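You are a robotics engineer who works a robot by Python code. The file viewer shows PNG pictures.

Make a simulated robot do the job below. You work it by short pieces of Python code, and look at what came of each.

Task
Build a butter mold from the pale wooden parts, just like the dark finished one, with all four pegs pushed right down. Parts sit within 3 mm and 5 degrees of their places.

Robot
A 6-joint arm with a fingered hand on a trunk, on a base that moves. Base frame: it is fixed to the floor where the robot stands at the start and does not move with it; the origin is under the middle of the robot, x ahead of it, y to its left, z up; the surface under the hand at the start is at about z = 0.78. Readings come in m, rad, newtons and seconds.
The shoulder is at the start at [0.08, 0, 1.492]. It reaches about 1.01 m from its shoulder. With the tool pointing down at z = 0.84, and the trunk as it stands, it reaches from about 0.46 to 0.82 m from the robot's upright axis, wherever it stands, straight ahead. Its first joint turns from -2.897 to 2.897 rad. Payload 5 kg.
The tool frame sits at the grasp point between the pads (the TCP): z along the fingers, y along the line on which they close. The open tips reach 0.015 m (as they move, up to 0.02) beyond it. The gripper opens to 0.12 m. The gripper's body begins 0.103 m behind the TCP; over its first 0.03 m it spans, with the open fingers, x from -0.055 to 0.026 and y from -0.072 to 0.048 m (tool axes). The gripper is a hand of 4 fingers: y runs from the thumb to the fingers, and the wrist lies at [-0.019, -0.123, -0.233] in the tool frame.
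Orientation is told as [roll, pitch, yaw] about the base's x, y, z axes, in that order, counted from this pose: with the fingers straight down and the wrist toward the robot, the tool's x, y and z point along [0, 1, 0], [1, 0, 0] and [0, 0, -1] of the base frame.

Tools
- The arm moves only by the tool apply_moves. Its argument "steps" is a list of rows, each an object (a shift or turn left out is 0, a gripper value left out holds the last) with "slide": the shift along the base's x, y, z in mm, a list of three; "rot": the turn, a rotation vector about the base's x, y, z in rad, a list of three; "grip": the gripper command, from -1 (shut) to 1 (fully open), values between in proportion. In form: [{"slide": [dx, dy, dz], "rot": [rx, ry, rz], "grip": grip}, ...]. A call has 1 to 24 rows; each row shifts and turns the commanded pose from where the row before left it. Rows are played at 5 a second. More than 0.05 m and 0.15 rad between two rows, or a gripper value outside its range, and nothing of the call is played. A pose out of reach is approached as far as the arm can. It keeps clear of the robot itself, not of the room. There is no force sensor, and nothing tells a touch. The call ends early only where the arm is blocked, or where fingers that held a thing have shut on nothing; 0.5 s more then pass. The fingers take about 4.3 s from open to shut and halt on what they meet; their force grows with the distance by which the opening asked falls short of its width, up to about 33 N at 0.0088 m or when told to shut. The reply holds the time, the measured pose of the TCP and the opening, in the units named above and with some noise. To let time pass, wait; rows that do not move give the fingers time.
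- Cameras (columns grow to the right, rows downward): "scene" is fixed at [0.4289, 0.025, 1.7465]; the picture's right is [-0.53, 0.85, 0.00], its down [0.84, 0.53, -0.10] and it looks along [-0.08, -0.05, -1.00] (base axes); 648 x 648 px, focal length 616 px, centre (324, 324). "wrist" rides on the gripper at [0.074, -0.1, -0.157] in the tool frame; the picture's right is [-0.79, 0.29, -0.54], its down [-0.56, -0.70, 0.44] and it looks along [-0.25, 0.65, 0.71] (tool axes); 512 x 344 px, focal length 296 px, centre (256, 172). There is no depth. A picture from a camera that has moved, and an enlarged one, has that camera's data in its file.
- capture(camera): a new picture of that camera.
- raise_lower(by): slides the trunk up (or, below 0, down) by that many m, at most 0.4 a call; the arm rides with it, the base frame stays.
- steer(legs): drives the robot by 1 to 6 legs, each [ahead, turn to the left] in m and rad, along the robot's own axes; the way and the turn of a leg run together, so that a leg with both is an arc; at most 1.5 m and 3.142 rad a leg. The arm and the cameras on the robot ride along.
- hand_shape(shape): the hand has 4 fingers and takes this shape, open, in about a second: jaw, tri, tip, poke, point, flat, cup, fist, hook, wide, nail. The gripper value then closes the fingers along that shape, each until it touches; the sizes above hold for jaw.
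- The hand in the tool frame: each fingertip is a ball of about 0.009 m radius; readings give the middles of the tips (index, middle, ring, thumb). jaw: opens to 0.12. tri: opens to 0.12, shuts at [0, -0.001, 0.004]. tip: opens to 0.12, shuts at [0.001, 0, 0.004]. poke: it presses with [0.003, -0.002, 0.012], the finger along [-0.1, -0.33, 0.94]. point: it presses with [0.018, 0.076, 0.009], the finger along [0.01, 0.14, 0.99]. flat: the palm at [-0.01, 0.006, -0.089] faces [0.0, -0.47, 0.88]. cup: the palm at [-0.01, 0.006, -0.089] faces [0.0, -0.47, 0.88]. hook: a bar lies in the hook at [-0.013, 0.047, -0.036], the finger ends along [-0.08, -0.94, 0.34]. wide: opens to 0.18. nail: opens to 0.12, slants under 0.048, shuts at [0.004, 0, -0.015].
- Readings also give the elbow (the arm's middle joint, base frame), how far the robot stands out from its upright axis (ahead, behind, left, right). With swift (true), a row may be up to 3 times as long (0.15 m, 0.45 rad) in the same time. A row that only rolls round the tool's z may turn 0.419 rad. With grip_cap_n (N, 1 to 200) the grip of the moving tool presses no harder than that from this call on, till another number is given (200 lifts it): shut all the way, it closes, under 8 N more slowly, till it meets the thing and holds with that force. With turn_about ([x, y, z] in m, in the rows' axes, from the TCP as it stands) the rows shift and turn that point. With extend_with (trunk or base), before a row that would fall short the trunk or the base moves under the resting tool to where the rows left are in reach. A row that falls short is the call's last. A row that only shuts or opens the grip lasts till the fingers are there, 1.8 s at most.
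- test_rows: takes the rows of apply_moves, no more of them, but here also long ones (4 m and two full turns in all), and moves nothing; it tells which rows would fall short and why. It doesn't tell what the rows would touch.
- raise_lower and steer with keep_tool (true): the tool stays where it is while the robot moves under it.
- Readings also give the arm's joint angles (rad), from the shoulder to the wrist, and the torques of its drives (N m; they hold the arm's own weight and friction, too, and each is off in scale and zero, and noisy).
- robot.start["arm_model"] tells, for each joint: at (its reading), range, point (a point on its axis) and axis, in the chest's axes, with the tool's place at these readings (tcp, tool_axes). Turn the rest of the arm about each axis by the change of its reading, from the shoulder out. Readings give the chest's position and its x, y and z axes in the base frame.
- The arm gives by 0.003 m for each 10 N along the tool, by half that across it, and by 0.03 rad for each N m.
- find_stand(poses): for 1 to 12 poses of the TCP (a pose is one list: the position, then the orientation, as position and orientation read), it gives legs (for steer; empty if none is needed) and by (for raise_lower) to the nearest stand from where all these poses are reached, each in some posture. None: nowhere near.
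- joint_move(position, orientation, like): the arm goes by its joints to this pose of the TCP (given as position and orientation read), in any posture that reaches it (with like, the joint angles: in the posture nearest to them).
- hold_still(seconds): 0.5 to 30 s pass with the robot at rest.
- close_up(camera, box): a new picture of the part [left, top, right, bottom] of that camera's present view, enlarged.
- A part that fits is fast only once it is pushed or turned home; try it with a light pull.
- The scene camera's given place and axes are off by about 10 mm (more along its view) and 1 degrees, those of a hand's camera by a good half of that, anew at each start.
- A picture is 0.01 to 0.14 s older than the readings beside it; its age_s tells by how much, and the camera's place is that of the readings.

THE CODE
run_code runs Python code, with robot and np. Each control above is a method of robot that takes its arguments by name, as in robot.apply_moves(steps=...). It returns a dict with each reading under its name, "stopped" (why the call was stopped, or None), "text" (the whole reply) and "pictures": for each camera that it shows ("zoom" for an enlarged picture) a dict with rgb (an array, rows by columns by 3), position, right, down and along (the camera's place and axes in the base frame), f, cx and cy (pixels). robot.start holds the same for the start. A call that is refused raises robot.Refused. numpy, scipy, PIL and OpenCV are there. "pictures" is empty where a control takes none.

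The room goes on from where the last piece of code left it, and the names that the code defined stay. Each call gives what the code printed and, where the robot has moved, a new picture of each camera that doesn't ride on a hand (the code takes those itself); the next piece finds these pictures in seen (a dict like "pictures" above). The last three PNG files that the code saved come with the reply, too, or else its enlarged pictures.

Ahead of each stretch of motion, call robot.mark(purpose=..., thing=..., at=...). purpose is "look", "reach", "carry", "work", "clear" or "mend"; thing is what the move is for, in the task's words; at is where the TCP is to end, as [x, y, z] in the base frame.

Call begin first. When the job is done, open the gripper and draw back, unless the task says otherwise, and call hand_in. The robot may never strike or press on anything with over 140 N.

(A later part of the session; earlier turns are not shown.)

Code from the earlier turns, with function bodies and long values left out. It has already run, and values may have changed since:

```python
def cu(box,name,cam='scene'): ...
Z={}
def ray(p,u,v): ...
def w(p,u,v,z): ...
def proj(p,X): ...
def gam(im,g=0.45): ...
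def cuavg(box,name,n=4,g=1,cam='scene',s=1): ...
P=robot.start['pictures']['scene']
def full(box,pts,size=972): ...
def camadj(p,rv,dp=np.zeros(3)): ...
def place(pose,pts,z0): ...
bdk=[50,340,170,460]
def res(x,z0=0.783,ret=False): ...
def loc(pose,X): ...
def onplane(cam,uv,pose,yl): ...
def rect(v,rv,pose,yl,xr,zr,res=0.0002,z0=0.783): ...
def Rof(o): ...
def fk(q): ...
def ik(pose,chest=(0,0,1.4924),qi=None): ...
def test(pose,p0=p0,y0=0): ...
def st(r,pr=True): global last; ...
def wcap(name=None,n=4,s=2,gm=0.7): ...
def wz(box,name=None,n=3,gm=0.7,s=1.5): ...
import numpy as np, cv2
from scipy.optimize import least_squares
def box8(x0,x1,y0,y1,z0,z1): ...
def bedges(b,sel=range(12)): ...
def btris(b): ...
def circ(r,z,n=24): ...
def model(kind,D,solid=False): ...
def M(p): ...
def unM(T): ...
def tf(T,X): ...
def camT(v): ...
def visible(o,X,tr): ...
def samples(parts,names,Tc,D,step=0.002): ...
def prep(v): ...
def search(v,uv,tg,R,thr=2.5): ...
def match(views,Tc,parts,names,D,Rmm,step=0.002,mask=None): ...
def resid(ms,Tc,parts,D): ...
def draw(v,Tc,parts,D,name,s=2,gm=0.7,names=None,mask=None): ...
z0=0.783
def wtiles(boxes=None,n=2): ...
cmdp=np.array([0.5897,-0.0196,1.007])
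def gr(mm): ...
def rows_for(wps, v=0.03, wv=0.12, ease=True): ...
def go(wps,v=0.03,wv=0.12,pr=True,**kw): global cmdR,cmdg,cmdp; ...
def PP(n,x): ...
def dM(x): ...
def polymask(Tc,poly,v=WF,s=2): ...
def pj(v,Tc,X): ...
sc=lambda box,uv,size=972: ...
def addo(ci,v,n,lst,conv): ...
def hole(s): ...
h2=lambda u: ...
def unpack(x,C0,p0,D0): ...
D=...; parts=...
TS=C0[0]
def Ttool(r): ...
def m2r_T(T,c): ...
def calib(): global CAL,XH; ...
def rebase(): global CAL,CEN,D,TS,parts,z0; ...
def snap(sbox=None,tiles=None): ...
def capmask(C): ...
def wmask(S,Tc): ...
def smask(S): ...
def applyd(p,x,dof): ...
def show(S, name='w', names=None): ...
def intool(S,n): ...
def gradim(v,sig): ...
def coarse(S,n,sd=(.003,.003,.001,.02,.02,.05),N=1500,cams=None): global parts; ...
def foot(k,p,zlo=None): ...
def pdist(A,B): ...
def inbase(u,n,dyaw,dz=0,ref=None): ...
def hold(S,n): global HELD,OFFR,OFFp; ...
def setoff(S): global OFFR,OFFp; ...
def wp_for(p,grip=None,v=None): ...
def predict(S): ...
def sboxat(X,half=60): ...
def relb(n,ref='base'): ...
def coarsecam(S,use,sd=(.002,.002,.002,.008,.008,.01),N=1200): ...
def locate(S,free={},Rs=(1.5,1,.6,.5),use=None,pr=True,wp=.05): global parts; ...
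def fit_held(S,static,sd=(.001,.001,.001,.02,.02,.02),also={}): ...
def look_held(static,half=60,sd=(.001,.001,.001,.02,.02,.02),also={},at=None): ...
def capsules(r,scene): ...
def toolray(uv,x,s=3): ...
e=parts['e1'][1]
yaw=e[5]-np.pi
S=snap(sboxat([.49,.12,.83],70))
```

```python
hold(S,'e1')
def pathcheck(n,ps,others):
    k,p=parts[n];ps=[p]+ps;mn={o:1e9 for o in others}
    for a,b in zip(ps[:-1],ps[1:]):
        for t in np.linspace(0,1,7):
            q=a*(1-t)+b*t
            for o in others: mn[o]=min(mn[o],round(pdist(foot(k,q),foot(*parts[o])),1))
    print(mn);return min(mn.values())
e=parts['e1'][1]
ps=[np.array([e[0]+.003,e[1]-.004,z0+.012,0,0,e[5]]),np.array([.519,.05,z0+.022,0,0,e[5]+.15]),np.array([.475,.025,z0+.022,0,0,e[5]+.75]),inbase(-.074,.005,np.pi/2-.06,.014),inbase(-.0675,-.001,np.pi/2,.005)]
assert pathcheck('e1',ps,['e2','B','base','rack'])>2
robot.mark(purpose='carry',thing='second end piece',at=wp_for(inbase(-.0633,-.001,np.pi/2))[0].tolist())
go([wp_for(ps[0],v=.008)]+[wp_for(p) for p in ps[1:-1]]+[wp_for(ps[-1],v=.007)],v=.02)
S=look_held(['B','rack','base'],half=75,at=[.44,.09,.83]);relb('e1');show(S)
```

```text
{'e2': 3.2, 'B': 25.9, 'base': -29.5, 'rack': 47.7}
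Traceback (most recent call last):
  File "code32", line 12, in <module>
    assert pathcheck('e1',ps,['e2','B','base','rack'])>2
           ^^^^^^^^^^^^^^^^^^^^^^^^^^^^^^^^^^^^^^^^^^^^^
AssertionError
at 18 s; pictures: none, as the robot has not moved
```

```python
_foot=foot
def foot(k,p):
    if k=='body': return tf(M(p),np.array([(-D['Lb'],-D['T'],0),(D['Lb'],-D['T'],0),(D['Lb'],D['T'],0),(-D['Lb'],D['T'],0)]))[:,:2]
    return _foot(k,p)
def pathcheck(n,ps,others):
    k,p=parts[n];ps=[p]+ps;mn={o:1e9 for o in others}
    for a,b in zip(ps[:-1],ps[1:]):
        for t in np.linspace(0,1,7):
            q=a*(1-t)+b*t
            for o in others: mn[o]=min(mn[o],round(pdist(foot('body' if (k,o)==('end','base') else k,q),foot(*parts[o])),1))
    print(mn);return min(mn.values())
ps=[np.array([e[0]+.003,e[1]-.004,z0+.012,0,0,e[5]]),np.array([.519,.05,z0+.02,0,0,e[5]+.15]),np.array([.482,.015,z0+.02,0,0,e[5]+.75]),inbase(-.078,.012,np.pi/2-.1,.014),inbase(-.0675,-.001,np.pi/2,.005)]
assert pathcheck('e1',ps,['e2','B','base','rack'])>2
robot.mark(purpose='carry',thing='second end piece',at=wp_for(inbase(-.0633,-.001,np.pi/2))[0].tolist())
go([wp_for(ps[0],v=.008)]+[wp_for(p) for p in ps[1:-1]]+[wp_for(ps[-1],v=.007)],v=.02)
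S=look_held(['B','rack','base'],half=75,at=[.44,.09,.83]);relb('e1');show(S)
```

```text
{'e2': 3.2, 'B': 25.9, 'base': -1.1, 'rack': 47.7}
Traceback (most recent call last):
  File "code33", line 14, in <module>
    assert pathcheck('e1',ps,['e2','B','base','rack'])>2
           ^^^^^^^^^^^^^^^^^^^^^^^^^^^^^^^^^^^^^^^^^^^^^
AssertionError
at 18 s; pictures: none, as the robot has not moved
```

```python
ps=[np.array([e[0]+.003,e[1]-.004,z0+.012,0,0,e[5]]),np.array([.52,.048,z0+.02,0,0,e[5]+.15]),np.array([.488,.008,z0+.02,0,0,e[5]+.75]),inbase(-.082,.016,np.pi/2-.1,.014),inbase(-.0675,-.001,np.pi/2,.005)]
assert pathcheck('e1',ps,['e2','B','base','rack'])>2
robot.mark(purpose='carry',thing='second end piece',at=wp_for(inbase(-.0633,-.001,np.pi/2))[0].tolist())
go([wp_for(ps[0],v=.008)]+[wp_for(p) for p in ps[1:-1]]+[wp_for(ps[-1],v=.008)],v=.02)
S=look_held(['B','rack','base'],half=75,at=[.44,.09,.83]);relb('e1');show(S)
```

```text
{'e2': 3.2, 'B': 25.9, 'base': 4.5, 'rack': 47.7}
t 22.4 pos [0.4276, 0.0367, 0.8638] ori [0.015, 0.002, -0.172] open 0.0545 stop None 
 tips [[0.0115, 0.0323, 0.0036], [-0.0109, 0.0384, 0.0045], [-0.0327, -0.0057, -0.0771], [-0.0002, -0.039, 0.004]] 
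 tq [1.05, 9.7, -0.7, 7.38, -0.28, 0.53, -0.08]
 meas-cmd mm [-0.1  1.2  1.8] mrad [-1. -4. -3.]
coarse e1 [ -0.1  -0.1  -0.4 -18.2  19.7 -86.7]
vis tool - read [ 1.5 -0.5 -0.8] [-0.7  1.   0. ]
  e1 w 202 0.05 s 0  [ 429.1   32.4  787.8   22.    -0.5 2825.4] d [ -1.   -5.1  -6.8  37.7 -19.1 -49.7]
  e2 w 203 0.07 s 0 
  B w 403 0.13 s 0 
  base w 269 0.06 s 0 
  rack w 57 0.11 s 0 
e1 in base u,n,z [-70.25   2.11  -0.5 ] rpy mrad [22.  -0.5] -140.2
at 22 s; pictures: scene, w.png, t.png
```

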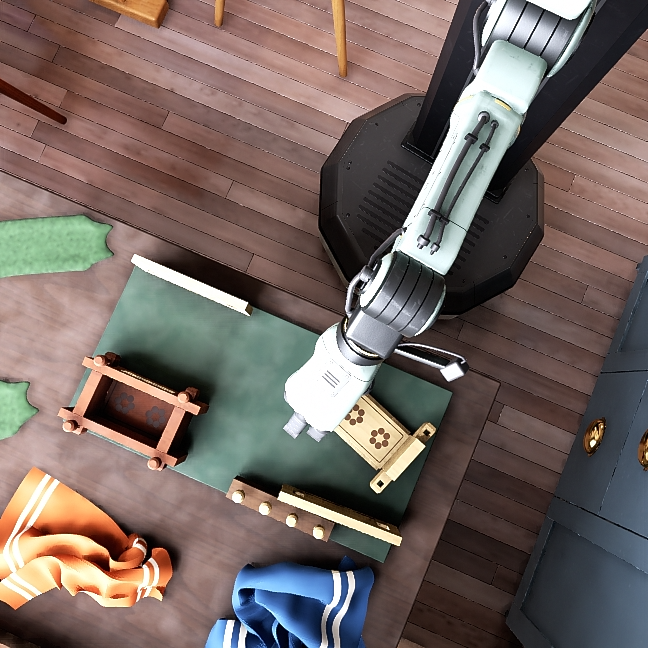

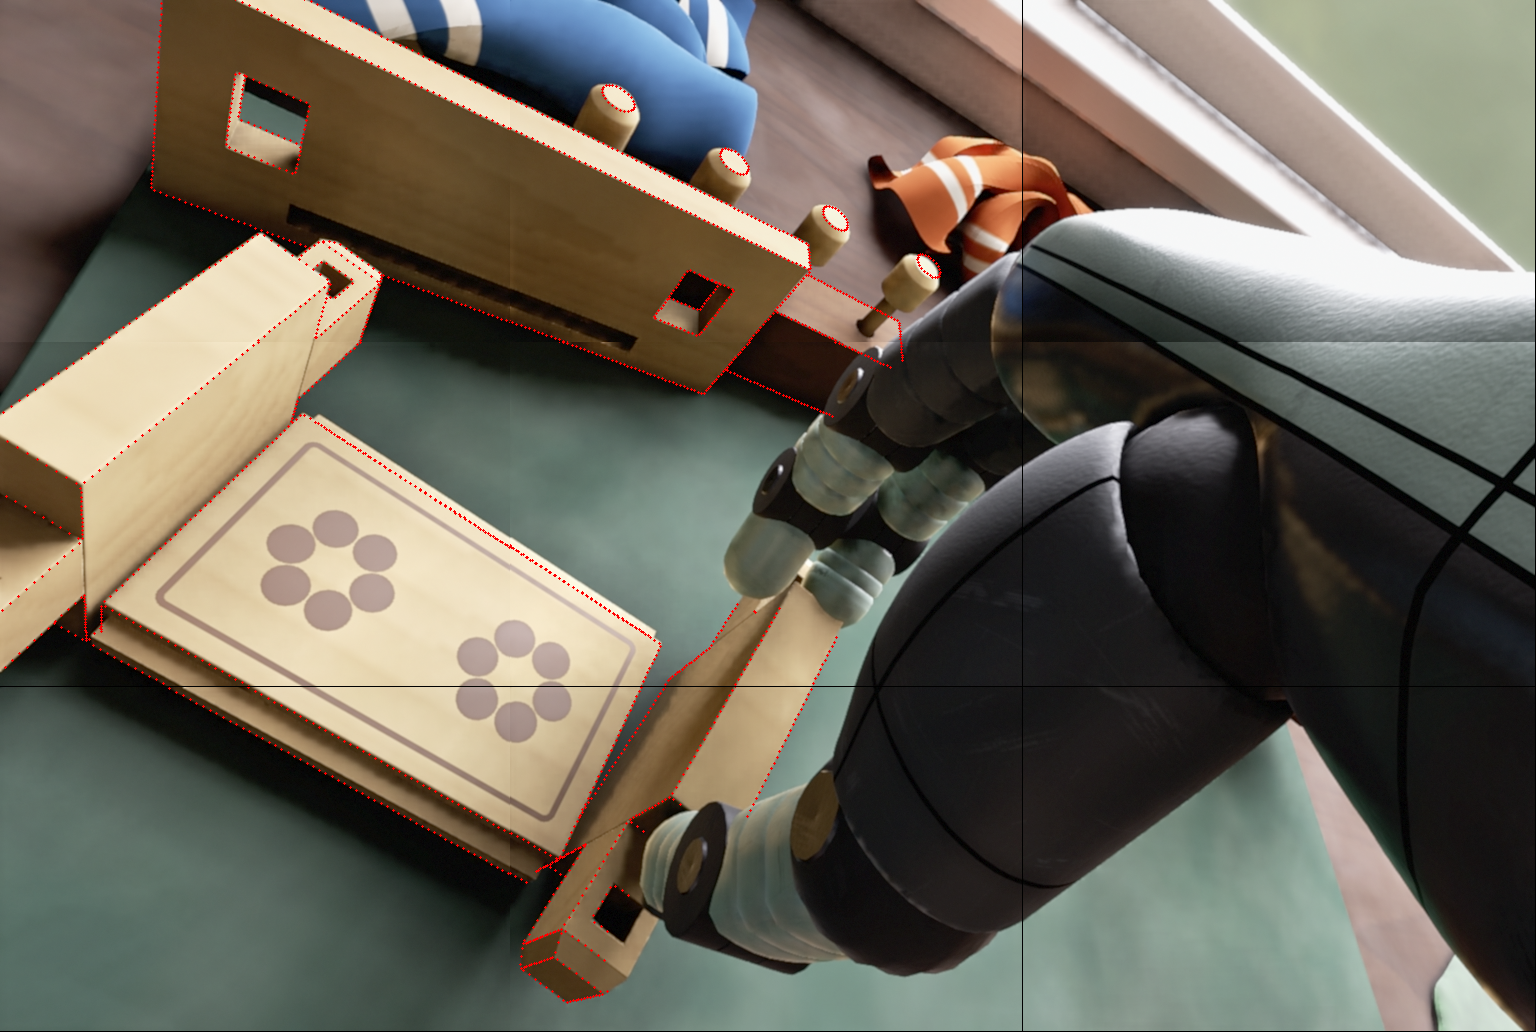

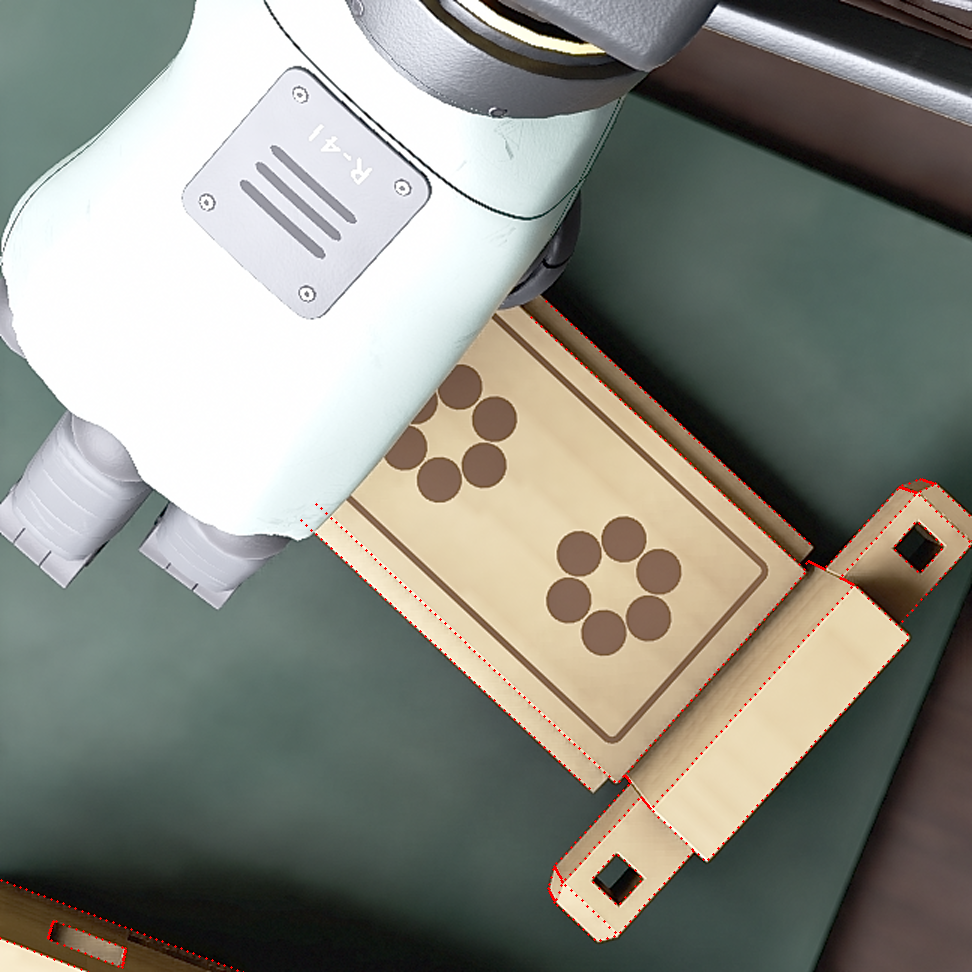

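```python
locate(S,{'e1':6,'e2':3,'base':3},Rs=(.6,.5));intool(S,'e1');relb('e1');relb('e2')
v=wz([170,170,340,284],'w2',s=2)
```

```text
vis tool - read [ 1.4 -0.5 -0.5] [-1.2  1.6  0.1]
  e1 w 206 0.05 s 0  [ 429.    32.4  788.    22.5   -1.  2825.4] d [-0.2 -0.   0.2  0.4 -0.5  0. ]
  e2 w 202 0.04 s 603 0.04 [ 448.1  165.7  788.3    0.     0.  -182.5] d [-0.   0.1  0.   0.   0.   1.6]
  B w 402 0.11 s 0 
  base w 274 0.12 s 409 0.05 [ 439.4  101.9  788.3    0.     0.  1393.3] d [ 0.  -0.1  0.   0.   0.  -1.5]
  rack w 56 0.1 s 0 
tips in part frame [[-29.0, -18.1, 72.2], [-38.3, 3.2, 70.5], [1.9, 34.0, 151.2], [39.9, 3.7, 71.3]]
e1 in base u,n,z [-70.23   2.    -0.27] rpy mrad [22.5 -1. ] -138.7
e2 in base u,n,z [64.29 -2.7   0.  ] rpy mrad [0. 0.] -5.1
at 22 s; pictures: w2.png
```

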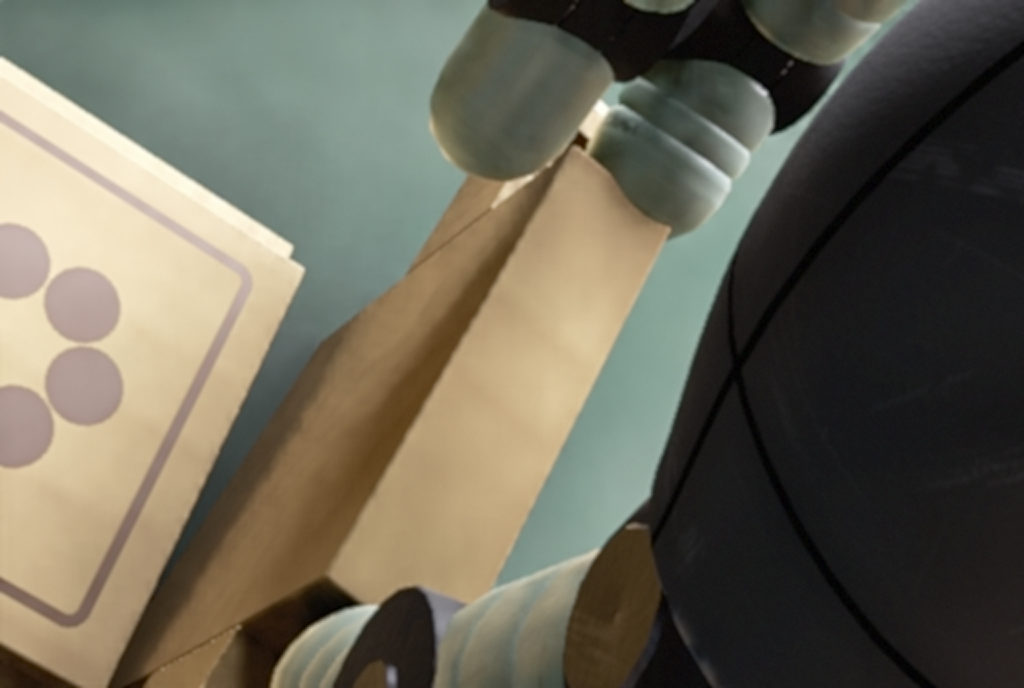

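```python
e=parts['e1'][1];yaw=e[5]-np.pi/2;setoff(S)
robot.mark(purpose='mend',thing='second end piece',at=[e[0],e[1],0.838])
go([(None,None,gr(76)),((e[0],e[1]+.002,.878),(0,0,0.0),gr(76),.008),((e[0],e[1],.878),(0,0,yaw),gr(42)),((e[0],e[1],.838),None,gr(32),.014)],wv=.15)
S=snap(sboxat([.43,.06,.83],65));coarsecam(S,['B','rack','base','e2']);locate(S,use=['B','rack','base','e2'],Rs=(.8,.6),pr=False)
parts['e1'][1][2:5]=[z0,0,0];coarse(S,'e1',(.002,.002,.0001,.001,.001,.03));parts['e1'][1][2:5]=[z0,0,0];locate(S,{'e1':3},Rs=(.7,.5,.5));intool(S,'e1');relb('e1');show(S)
```

```text
t 27.1 pos [0.4278, 0.0327, 0.8385] ori [-0.003, -0.002, 1.253] open 0.0379 stop None 
 tips [[0.0114, 0.0265, 0.0044], [-0.0115, 0.0261, 0.0051], [-0.0324, -0.0097, -0.0656], [0.0007, -0.0283, 0.0027]] 
 tq [0.89, 15.33, -1.17, 7.52, 1.11, -0.28, -0.13]
 meas-cmd mm [-1.2  0.3  0.5] mrad [-3. -2. -2.]
coarse e1 [ 0.5 -0.7  0.2 -0.7 -0.5 -1.4]
vis tool - read [ 1.   0.4 -0. ] [0.4 3.4 0.8]
  e1 w 201 0.07 s 163 0.03 [ 428.5   33.   788.3    0.     0.  2819.3] d [-0.1 -0.3  0.   0.   0.  -4.7]
  e2 w 217 0.08 s 0 
  B w 18 0.23 s 0 
  base w 107 0.22 s 0 
  rack w 84 0.06 s 0 
tips in part frame [[11.4, -26.6, 45.8], [-11.5, -26.3, 45.1], [-32.6, 9.5, 115.7], [0.4, 28.2, 47.4]]
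e1 in base u,n,z [-69.76   1.49   0.  ] rpy mrad [0. 0.] -144.9
at 27 s; pictures: scene, w.png, t.png
```

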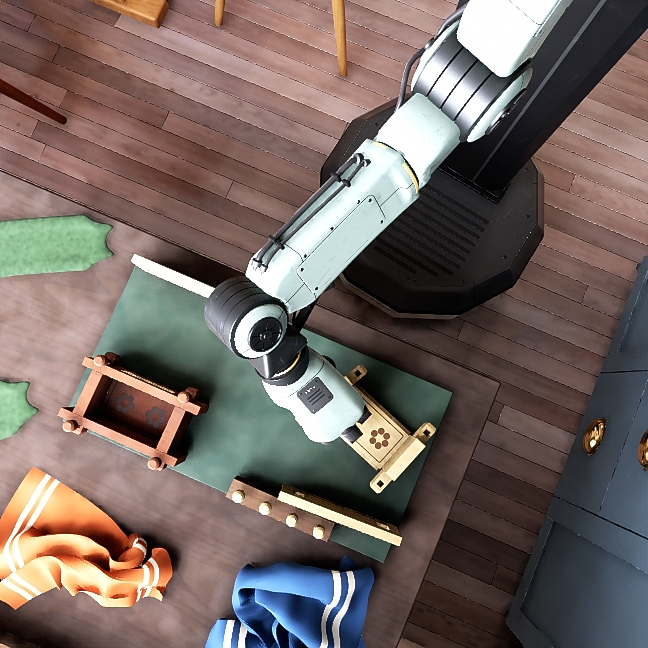

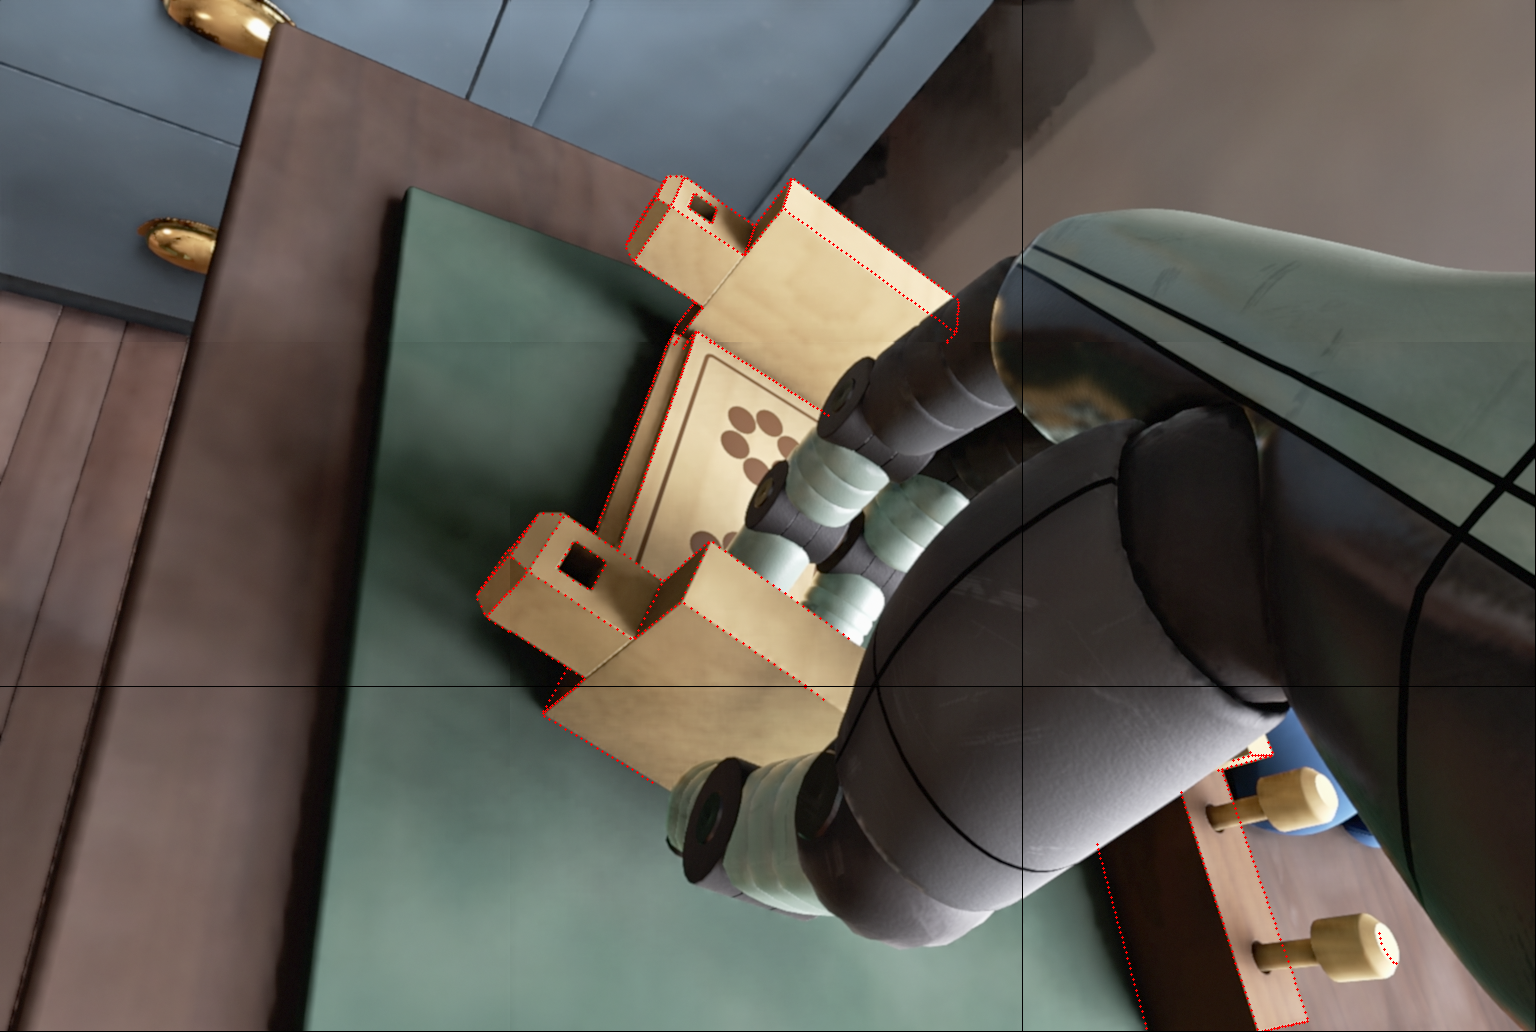

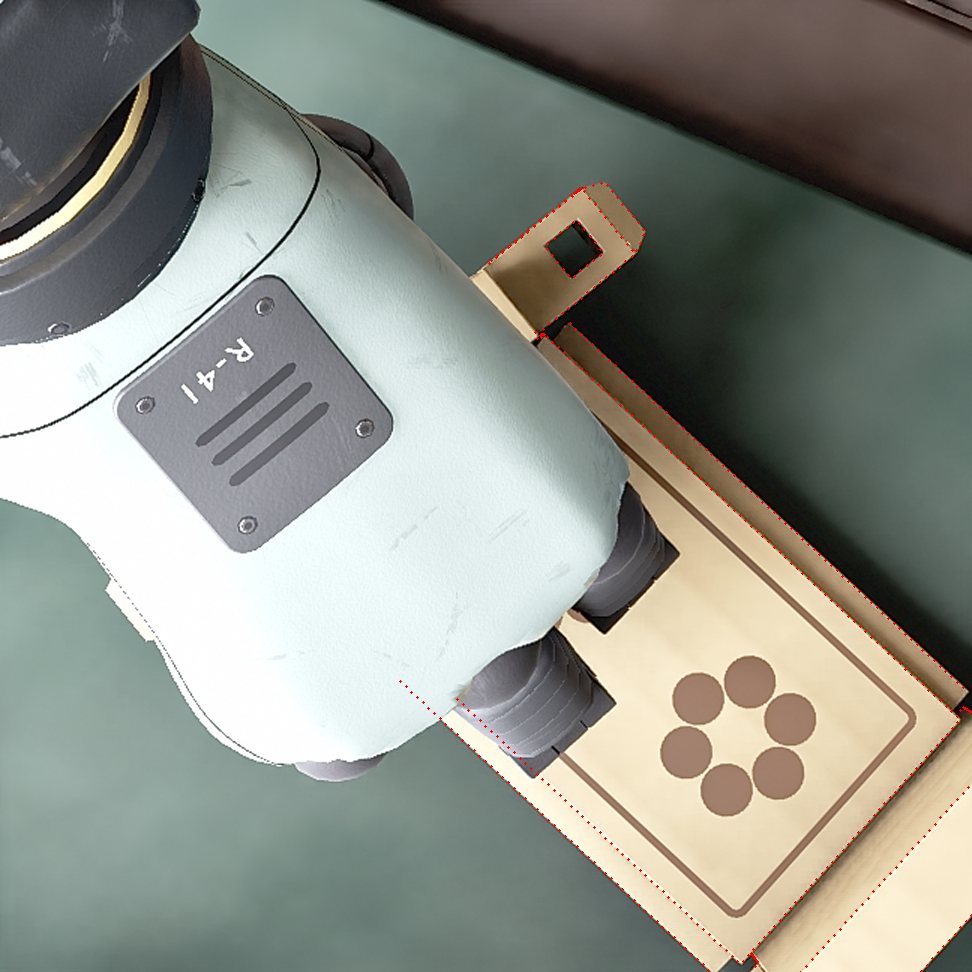

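```python
Sopen=S
go([(None,None,-1)],grip_cap_n=12)
S=snap(sboxat([.44,.10,.83],70));coarsecam(S,['B','rack','base','e2']);locate(S,use=['B','rack','base','e2'],Rs=(.8,.6),pr=False)
e1open=parts['e1'];coarse(S,'e1');locate(S,{'e1':6,'base':3,'e2':3},Rs=(.7,.5,.5));intool(S,'e1');relb('e1');relb('e2');hold(S,'e1')
# dark mold spacing
dp=unM(M([0,0,0,0,0,0]))
X=np.array([w(dict(P,position=TS[:3,3],right=TS[:3,0],down=TS[:3,1],along=TS[:3,2]),*full(bdk,uv),z0+D['H']) for uv in [(344,241),(427,277),(269,620),(183,583)]])
c=X.mean(0);th=parts['rack'][1][5];u=np.array([np.cos(th),np.sin(th),0]);nn=np.array([u[1],-u[0],0]);c0=c+u*.0635;c0[2]=z0
dkp={'d1':('end',np.r_[c0-u*.0635,0,0,th-np.pi/2]),'d2':('end',np.r_[c0+u*.0635,0,0,th-np.pi/2]),'dA':('side',np.r_[c0-nn*.038,0,0,th]),'dB':('side',np.r_[c0+nn*.038,0,0,th])}
def fitscene(views,ps,free,Rs=(1,.6,.5),mask=None):
    for R in Rs:
        ms=match(views,TS,ps,free,D,R,step=.001,mask=mask)
        un=lambda x:{**ps,**{n:(ps[n][0],applyd(ps[n][1],x[3*i:3*i+3],3)) for i,n in enumerate(free)}}
        s=least_squares(lambda x:np.r_[resid(ms,TS,un(x),D),x*5],np.zeros(3*len(free)),x_scale=.001,loss='cauchy',f_scale=.1);ps=un(s.x)
    print(len(s.fun),np.median(abs(s.fun)));return ps
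dkp=fitscene([Z['dark'],Z['dark2']],dkp,list(dkp))
for n in dkp: print(n,(unM(np.linalg.inv(M(dkp['dA'][1]))@M(dkp[n][1]))*1000).round(1))
draw(Z['dark2'],TS,dkp,D,'w2',s=1.5);show(S)
```

```text
t 29.0 pos [0.4275, 0.0325, 0.838] ori [-0.003, -0.002, 1.253] open 0.0098 stop None 
 tips [[0.0127, 0.0136, 0.005], [-0.0116, 0.0137, 0.0045], [-0.0332, -0.0077, -0.0716], [0.0007, -0.0159, 0.0046]] 
 tq [1.24, 15.67, -0.92, 7.36, 1.23, -0.33, -0.06]
 meas-cmd mm [-1.5  0.1  0. ] mrad [-3. -2. -2.]
coarse e1 [-0.   0.8  1.1  6.7 -3.3  5. ]
vis tool - read [1.  0.4 0.5] [-3.8  5.4 -0. ]
  e1 w 200 0.05 s 161 0.05 [ 428.    32.1  789.2    8.1   -5.7 2823.1] d [-0.1  0.  -0.2  1.4 -2.4 -1.2]
  e2 w 222 0.09 s 607 0.03 [ 448.   165.7  788.3    0.     0.  -182.7] d [-0.   0.   0.   0.   0.  -0.2]
  B w 18 0.13 s 0 
  base w 106 0.19 s 450 0.06 [ 439.4  101.9  788.3    0.     0.  1393.6] d [-0.   0.   0.   0.   0.   0.3]
  rack w 88 0.06 s 0 
tips in part frame [[12.7, -14.2, 44.3], [-11.6, -14.3, 44.9], [-32.8, 7.4, 121.0], [0.7, 15.3, 44.6]]
e1 in base u,n,z [-70.8    1.06   0.87] rpy mrad [ 8.1 -5.7] -141.4
e2 in base u,n,z [64.28 -2.73  0.  ] rpy mrad [0. 0.] -5.6
2858 0.031244189557487284
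d1 [  -63.3   -38.2     0.      0.      0.  -1571.5]
d2 [   63.6   -38.2     0.      0.      0.  -1571.4]
dA [ 0.  0.  0.  0.  0. -0.]
dB [ -0.  -76.6   0.    0.    0.    0.3]
at 29 s; pictures: scene, w2.png, w.png, t.png
```

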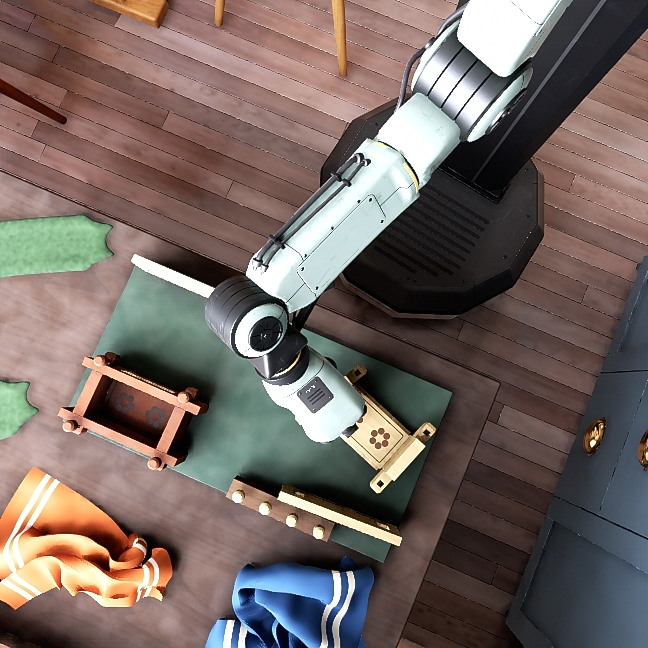

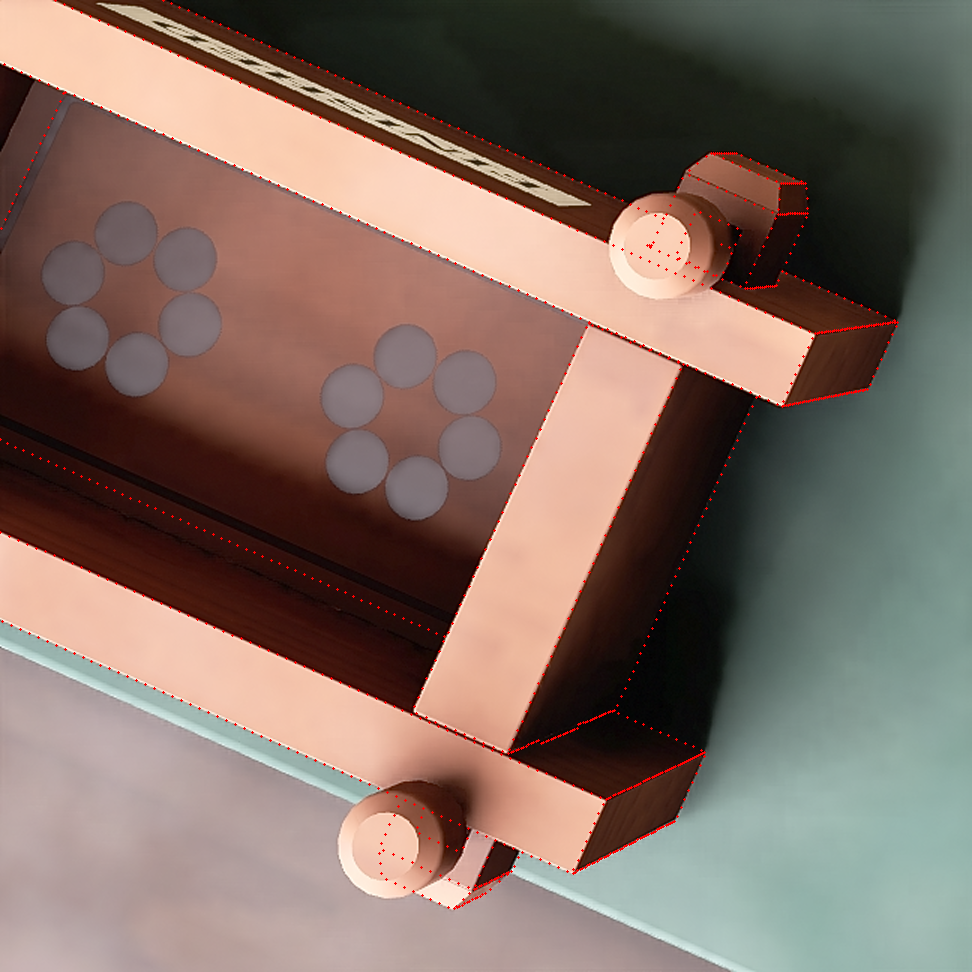

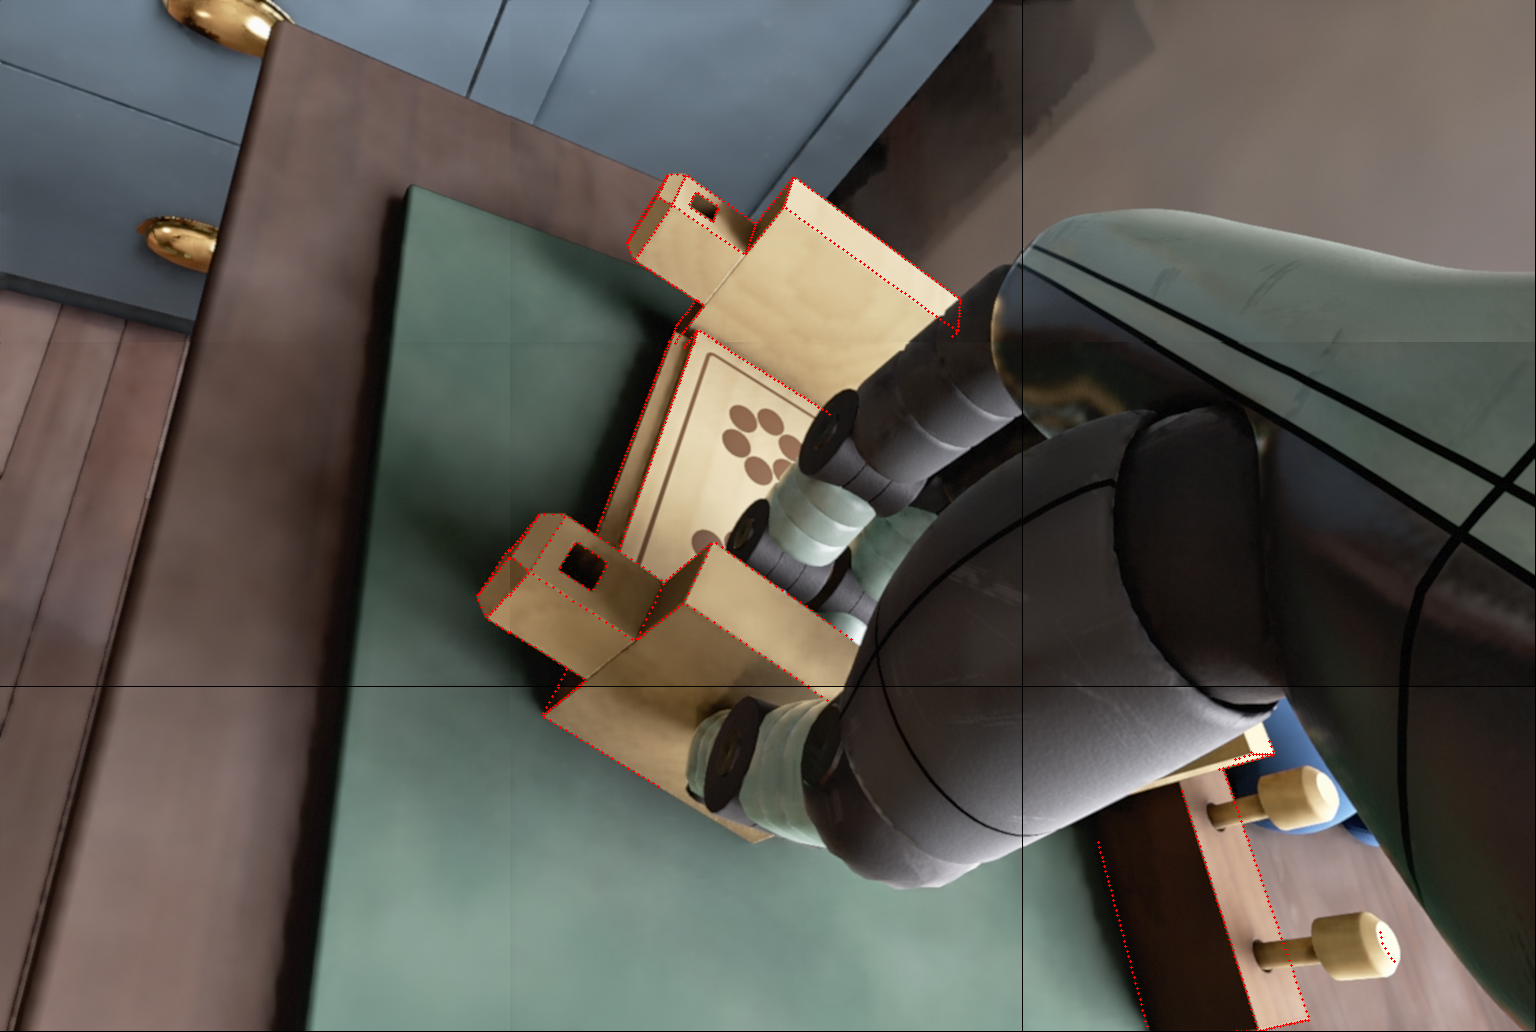

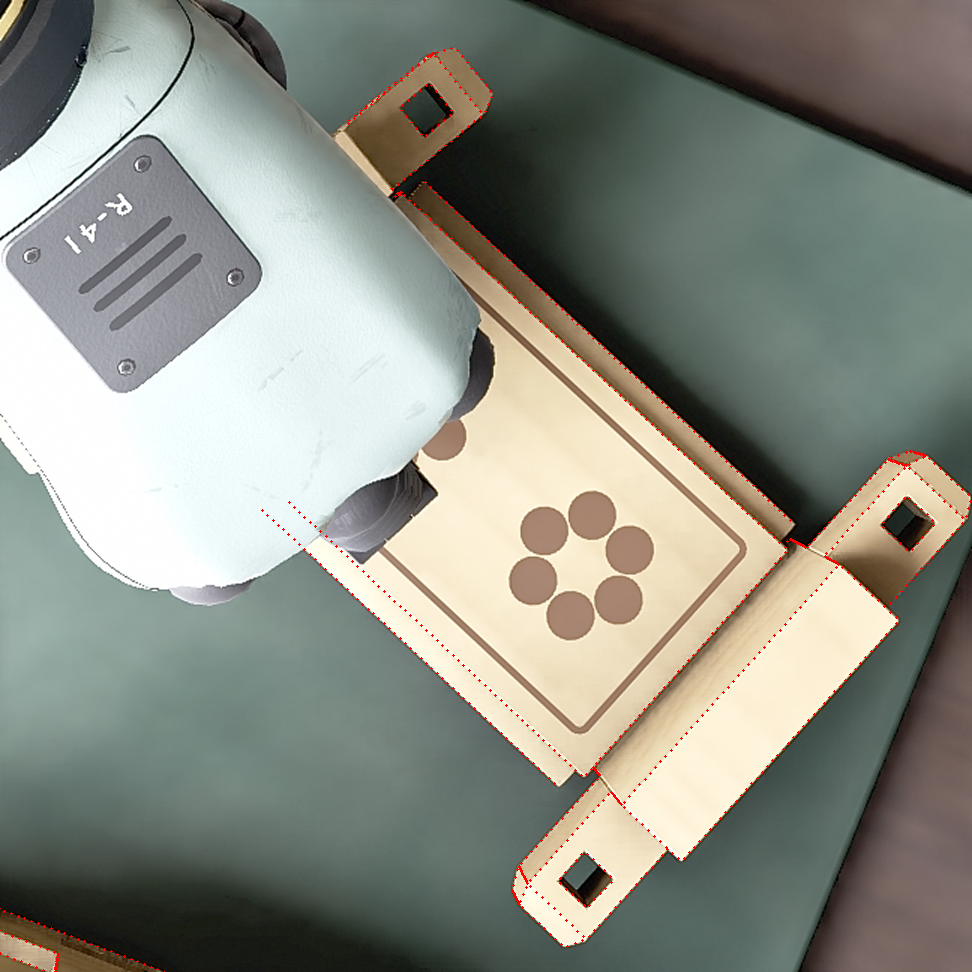

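```python
def moldframe():
    e=parts['e2'][1];th=e[5]+np.pi/2;return np.array([e[0]-.06345*np.cos(th),e[1]-.06345*np.sin(th),z0,0,0,th])
MF=moldframe()
def relm(*ns):
    for n in ns:
        p=unM(np.linalg.inv(M(MF))@M(parts[n][1]));print(n,'in mold u,n,z',(p[:3]*[1000,-1000,1000]).round(2),'rp',(p[3:5]*1000).round(1),'yaw',(((p[5]+np.pi/4)%(np.pi/2)-np.pi/4)*1000).round(1))
def inm(u,n,dyaw,dz=0): return inbase(u,n,dyaw,dz,MF)
robot.mark(purpose='carry',thing='second end piece',at=wp_for(inm(-.06345,0,np.pi/2))[0].tolist())
q=parts['e1'][1].copy();q[2]+=.003
go([wp_for(q),wp_for(inm(-.0655,0,np.pi/2,.0025),v=.003)],wv=.06)
S=look_held(['B','rack','base','e2'],half=70,at=[.44,.1,.83],also={'base':3});relm('e1','base');show(S)
```

```text
t 30.2 pos [0.4237, 0.0399, 0.8388] ori [-0.007, -0.013, 1.389] open 0.0095 stop None 
 tips [[0.0127, 0.0136, 0.005], [-0.0111, 0.0145, 0.0048], [-0.0329, -0.005, -0.0778], [0.0007, -0.0159, 0.0046]] 
 tq [1.45, 16.33, -1.36, 7.16, 1.4, -0.53, -0.13]
 meas-cmd mm [-1.4  0.9 -0.8] mrad [-1. -5. -1.]
coarse e1 [  0.2  -0.1  -0.3   7.9 -10.4  -2.1]
vis tool - read [ 1.1 -0.3  1.1] [-6.6  7.9  0.7]
  e1 w 200 0.05 s 156 0.03 [ 423.7   39.   790.3    5.6  -18.4 2961.8] d [-0.2  0.2  0.1 -0.5 -3.4  2.9]
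  e2 w 193 0.09 s 0 
  B w 134 0.17 s 0 
  base w 99 0.17 s 374 0.06 [ 439.3  101.9  788.3    0.     0.  1391.6] d [-0.1  0.   0.   0.   0.  -2. ]
  rack w 46 0.06 s 0 
e1 in mold u,n,z [-65.55  -0.94   2.01] rp [  5.6 -18.4] yaw 2.9
base in mold u,n,z [-0.82  3.02  0.  ] rp [0. 0.] yaw 3.6
at 30 s; pictures: scene, w.png, t.png
```

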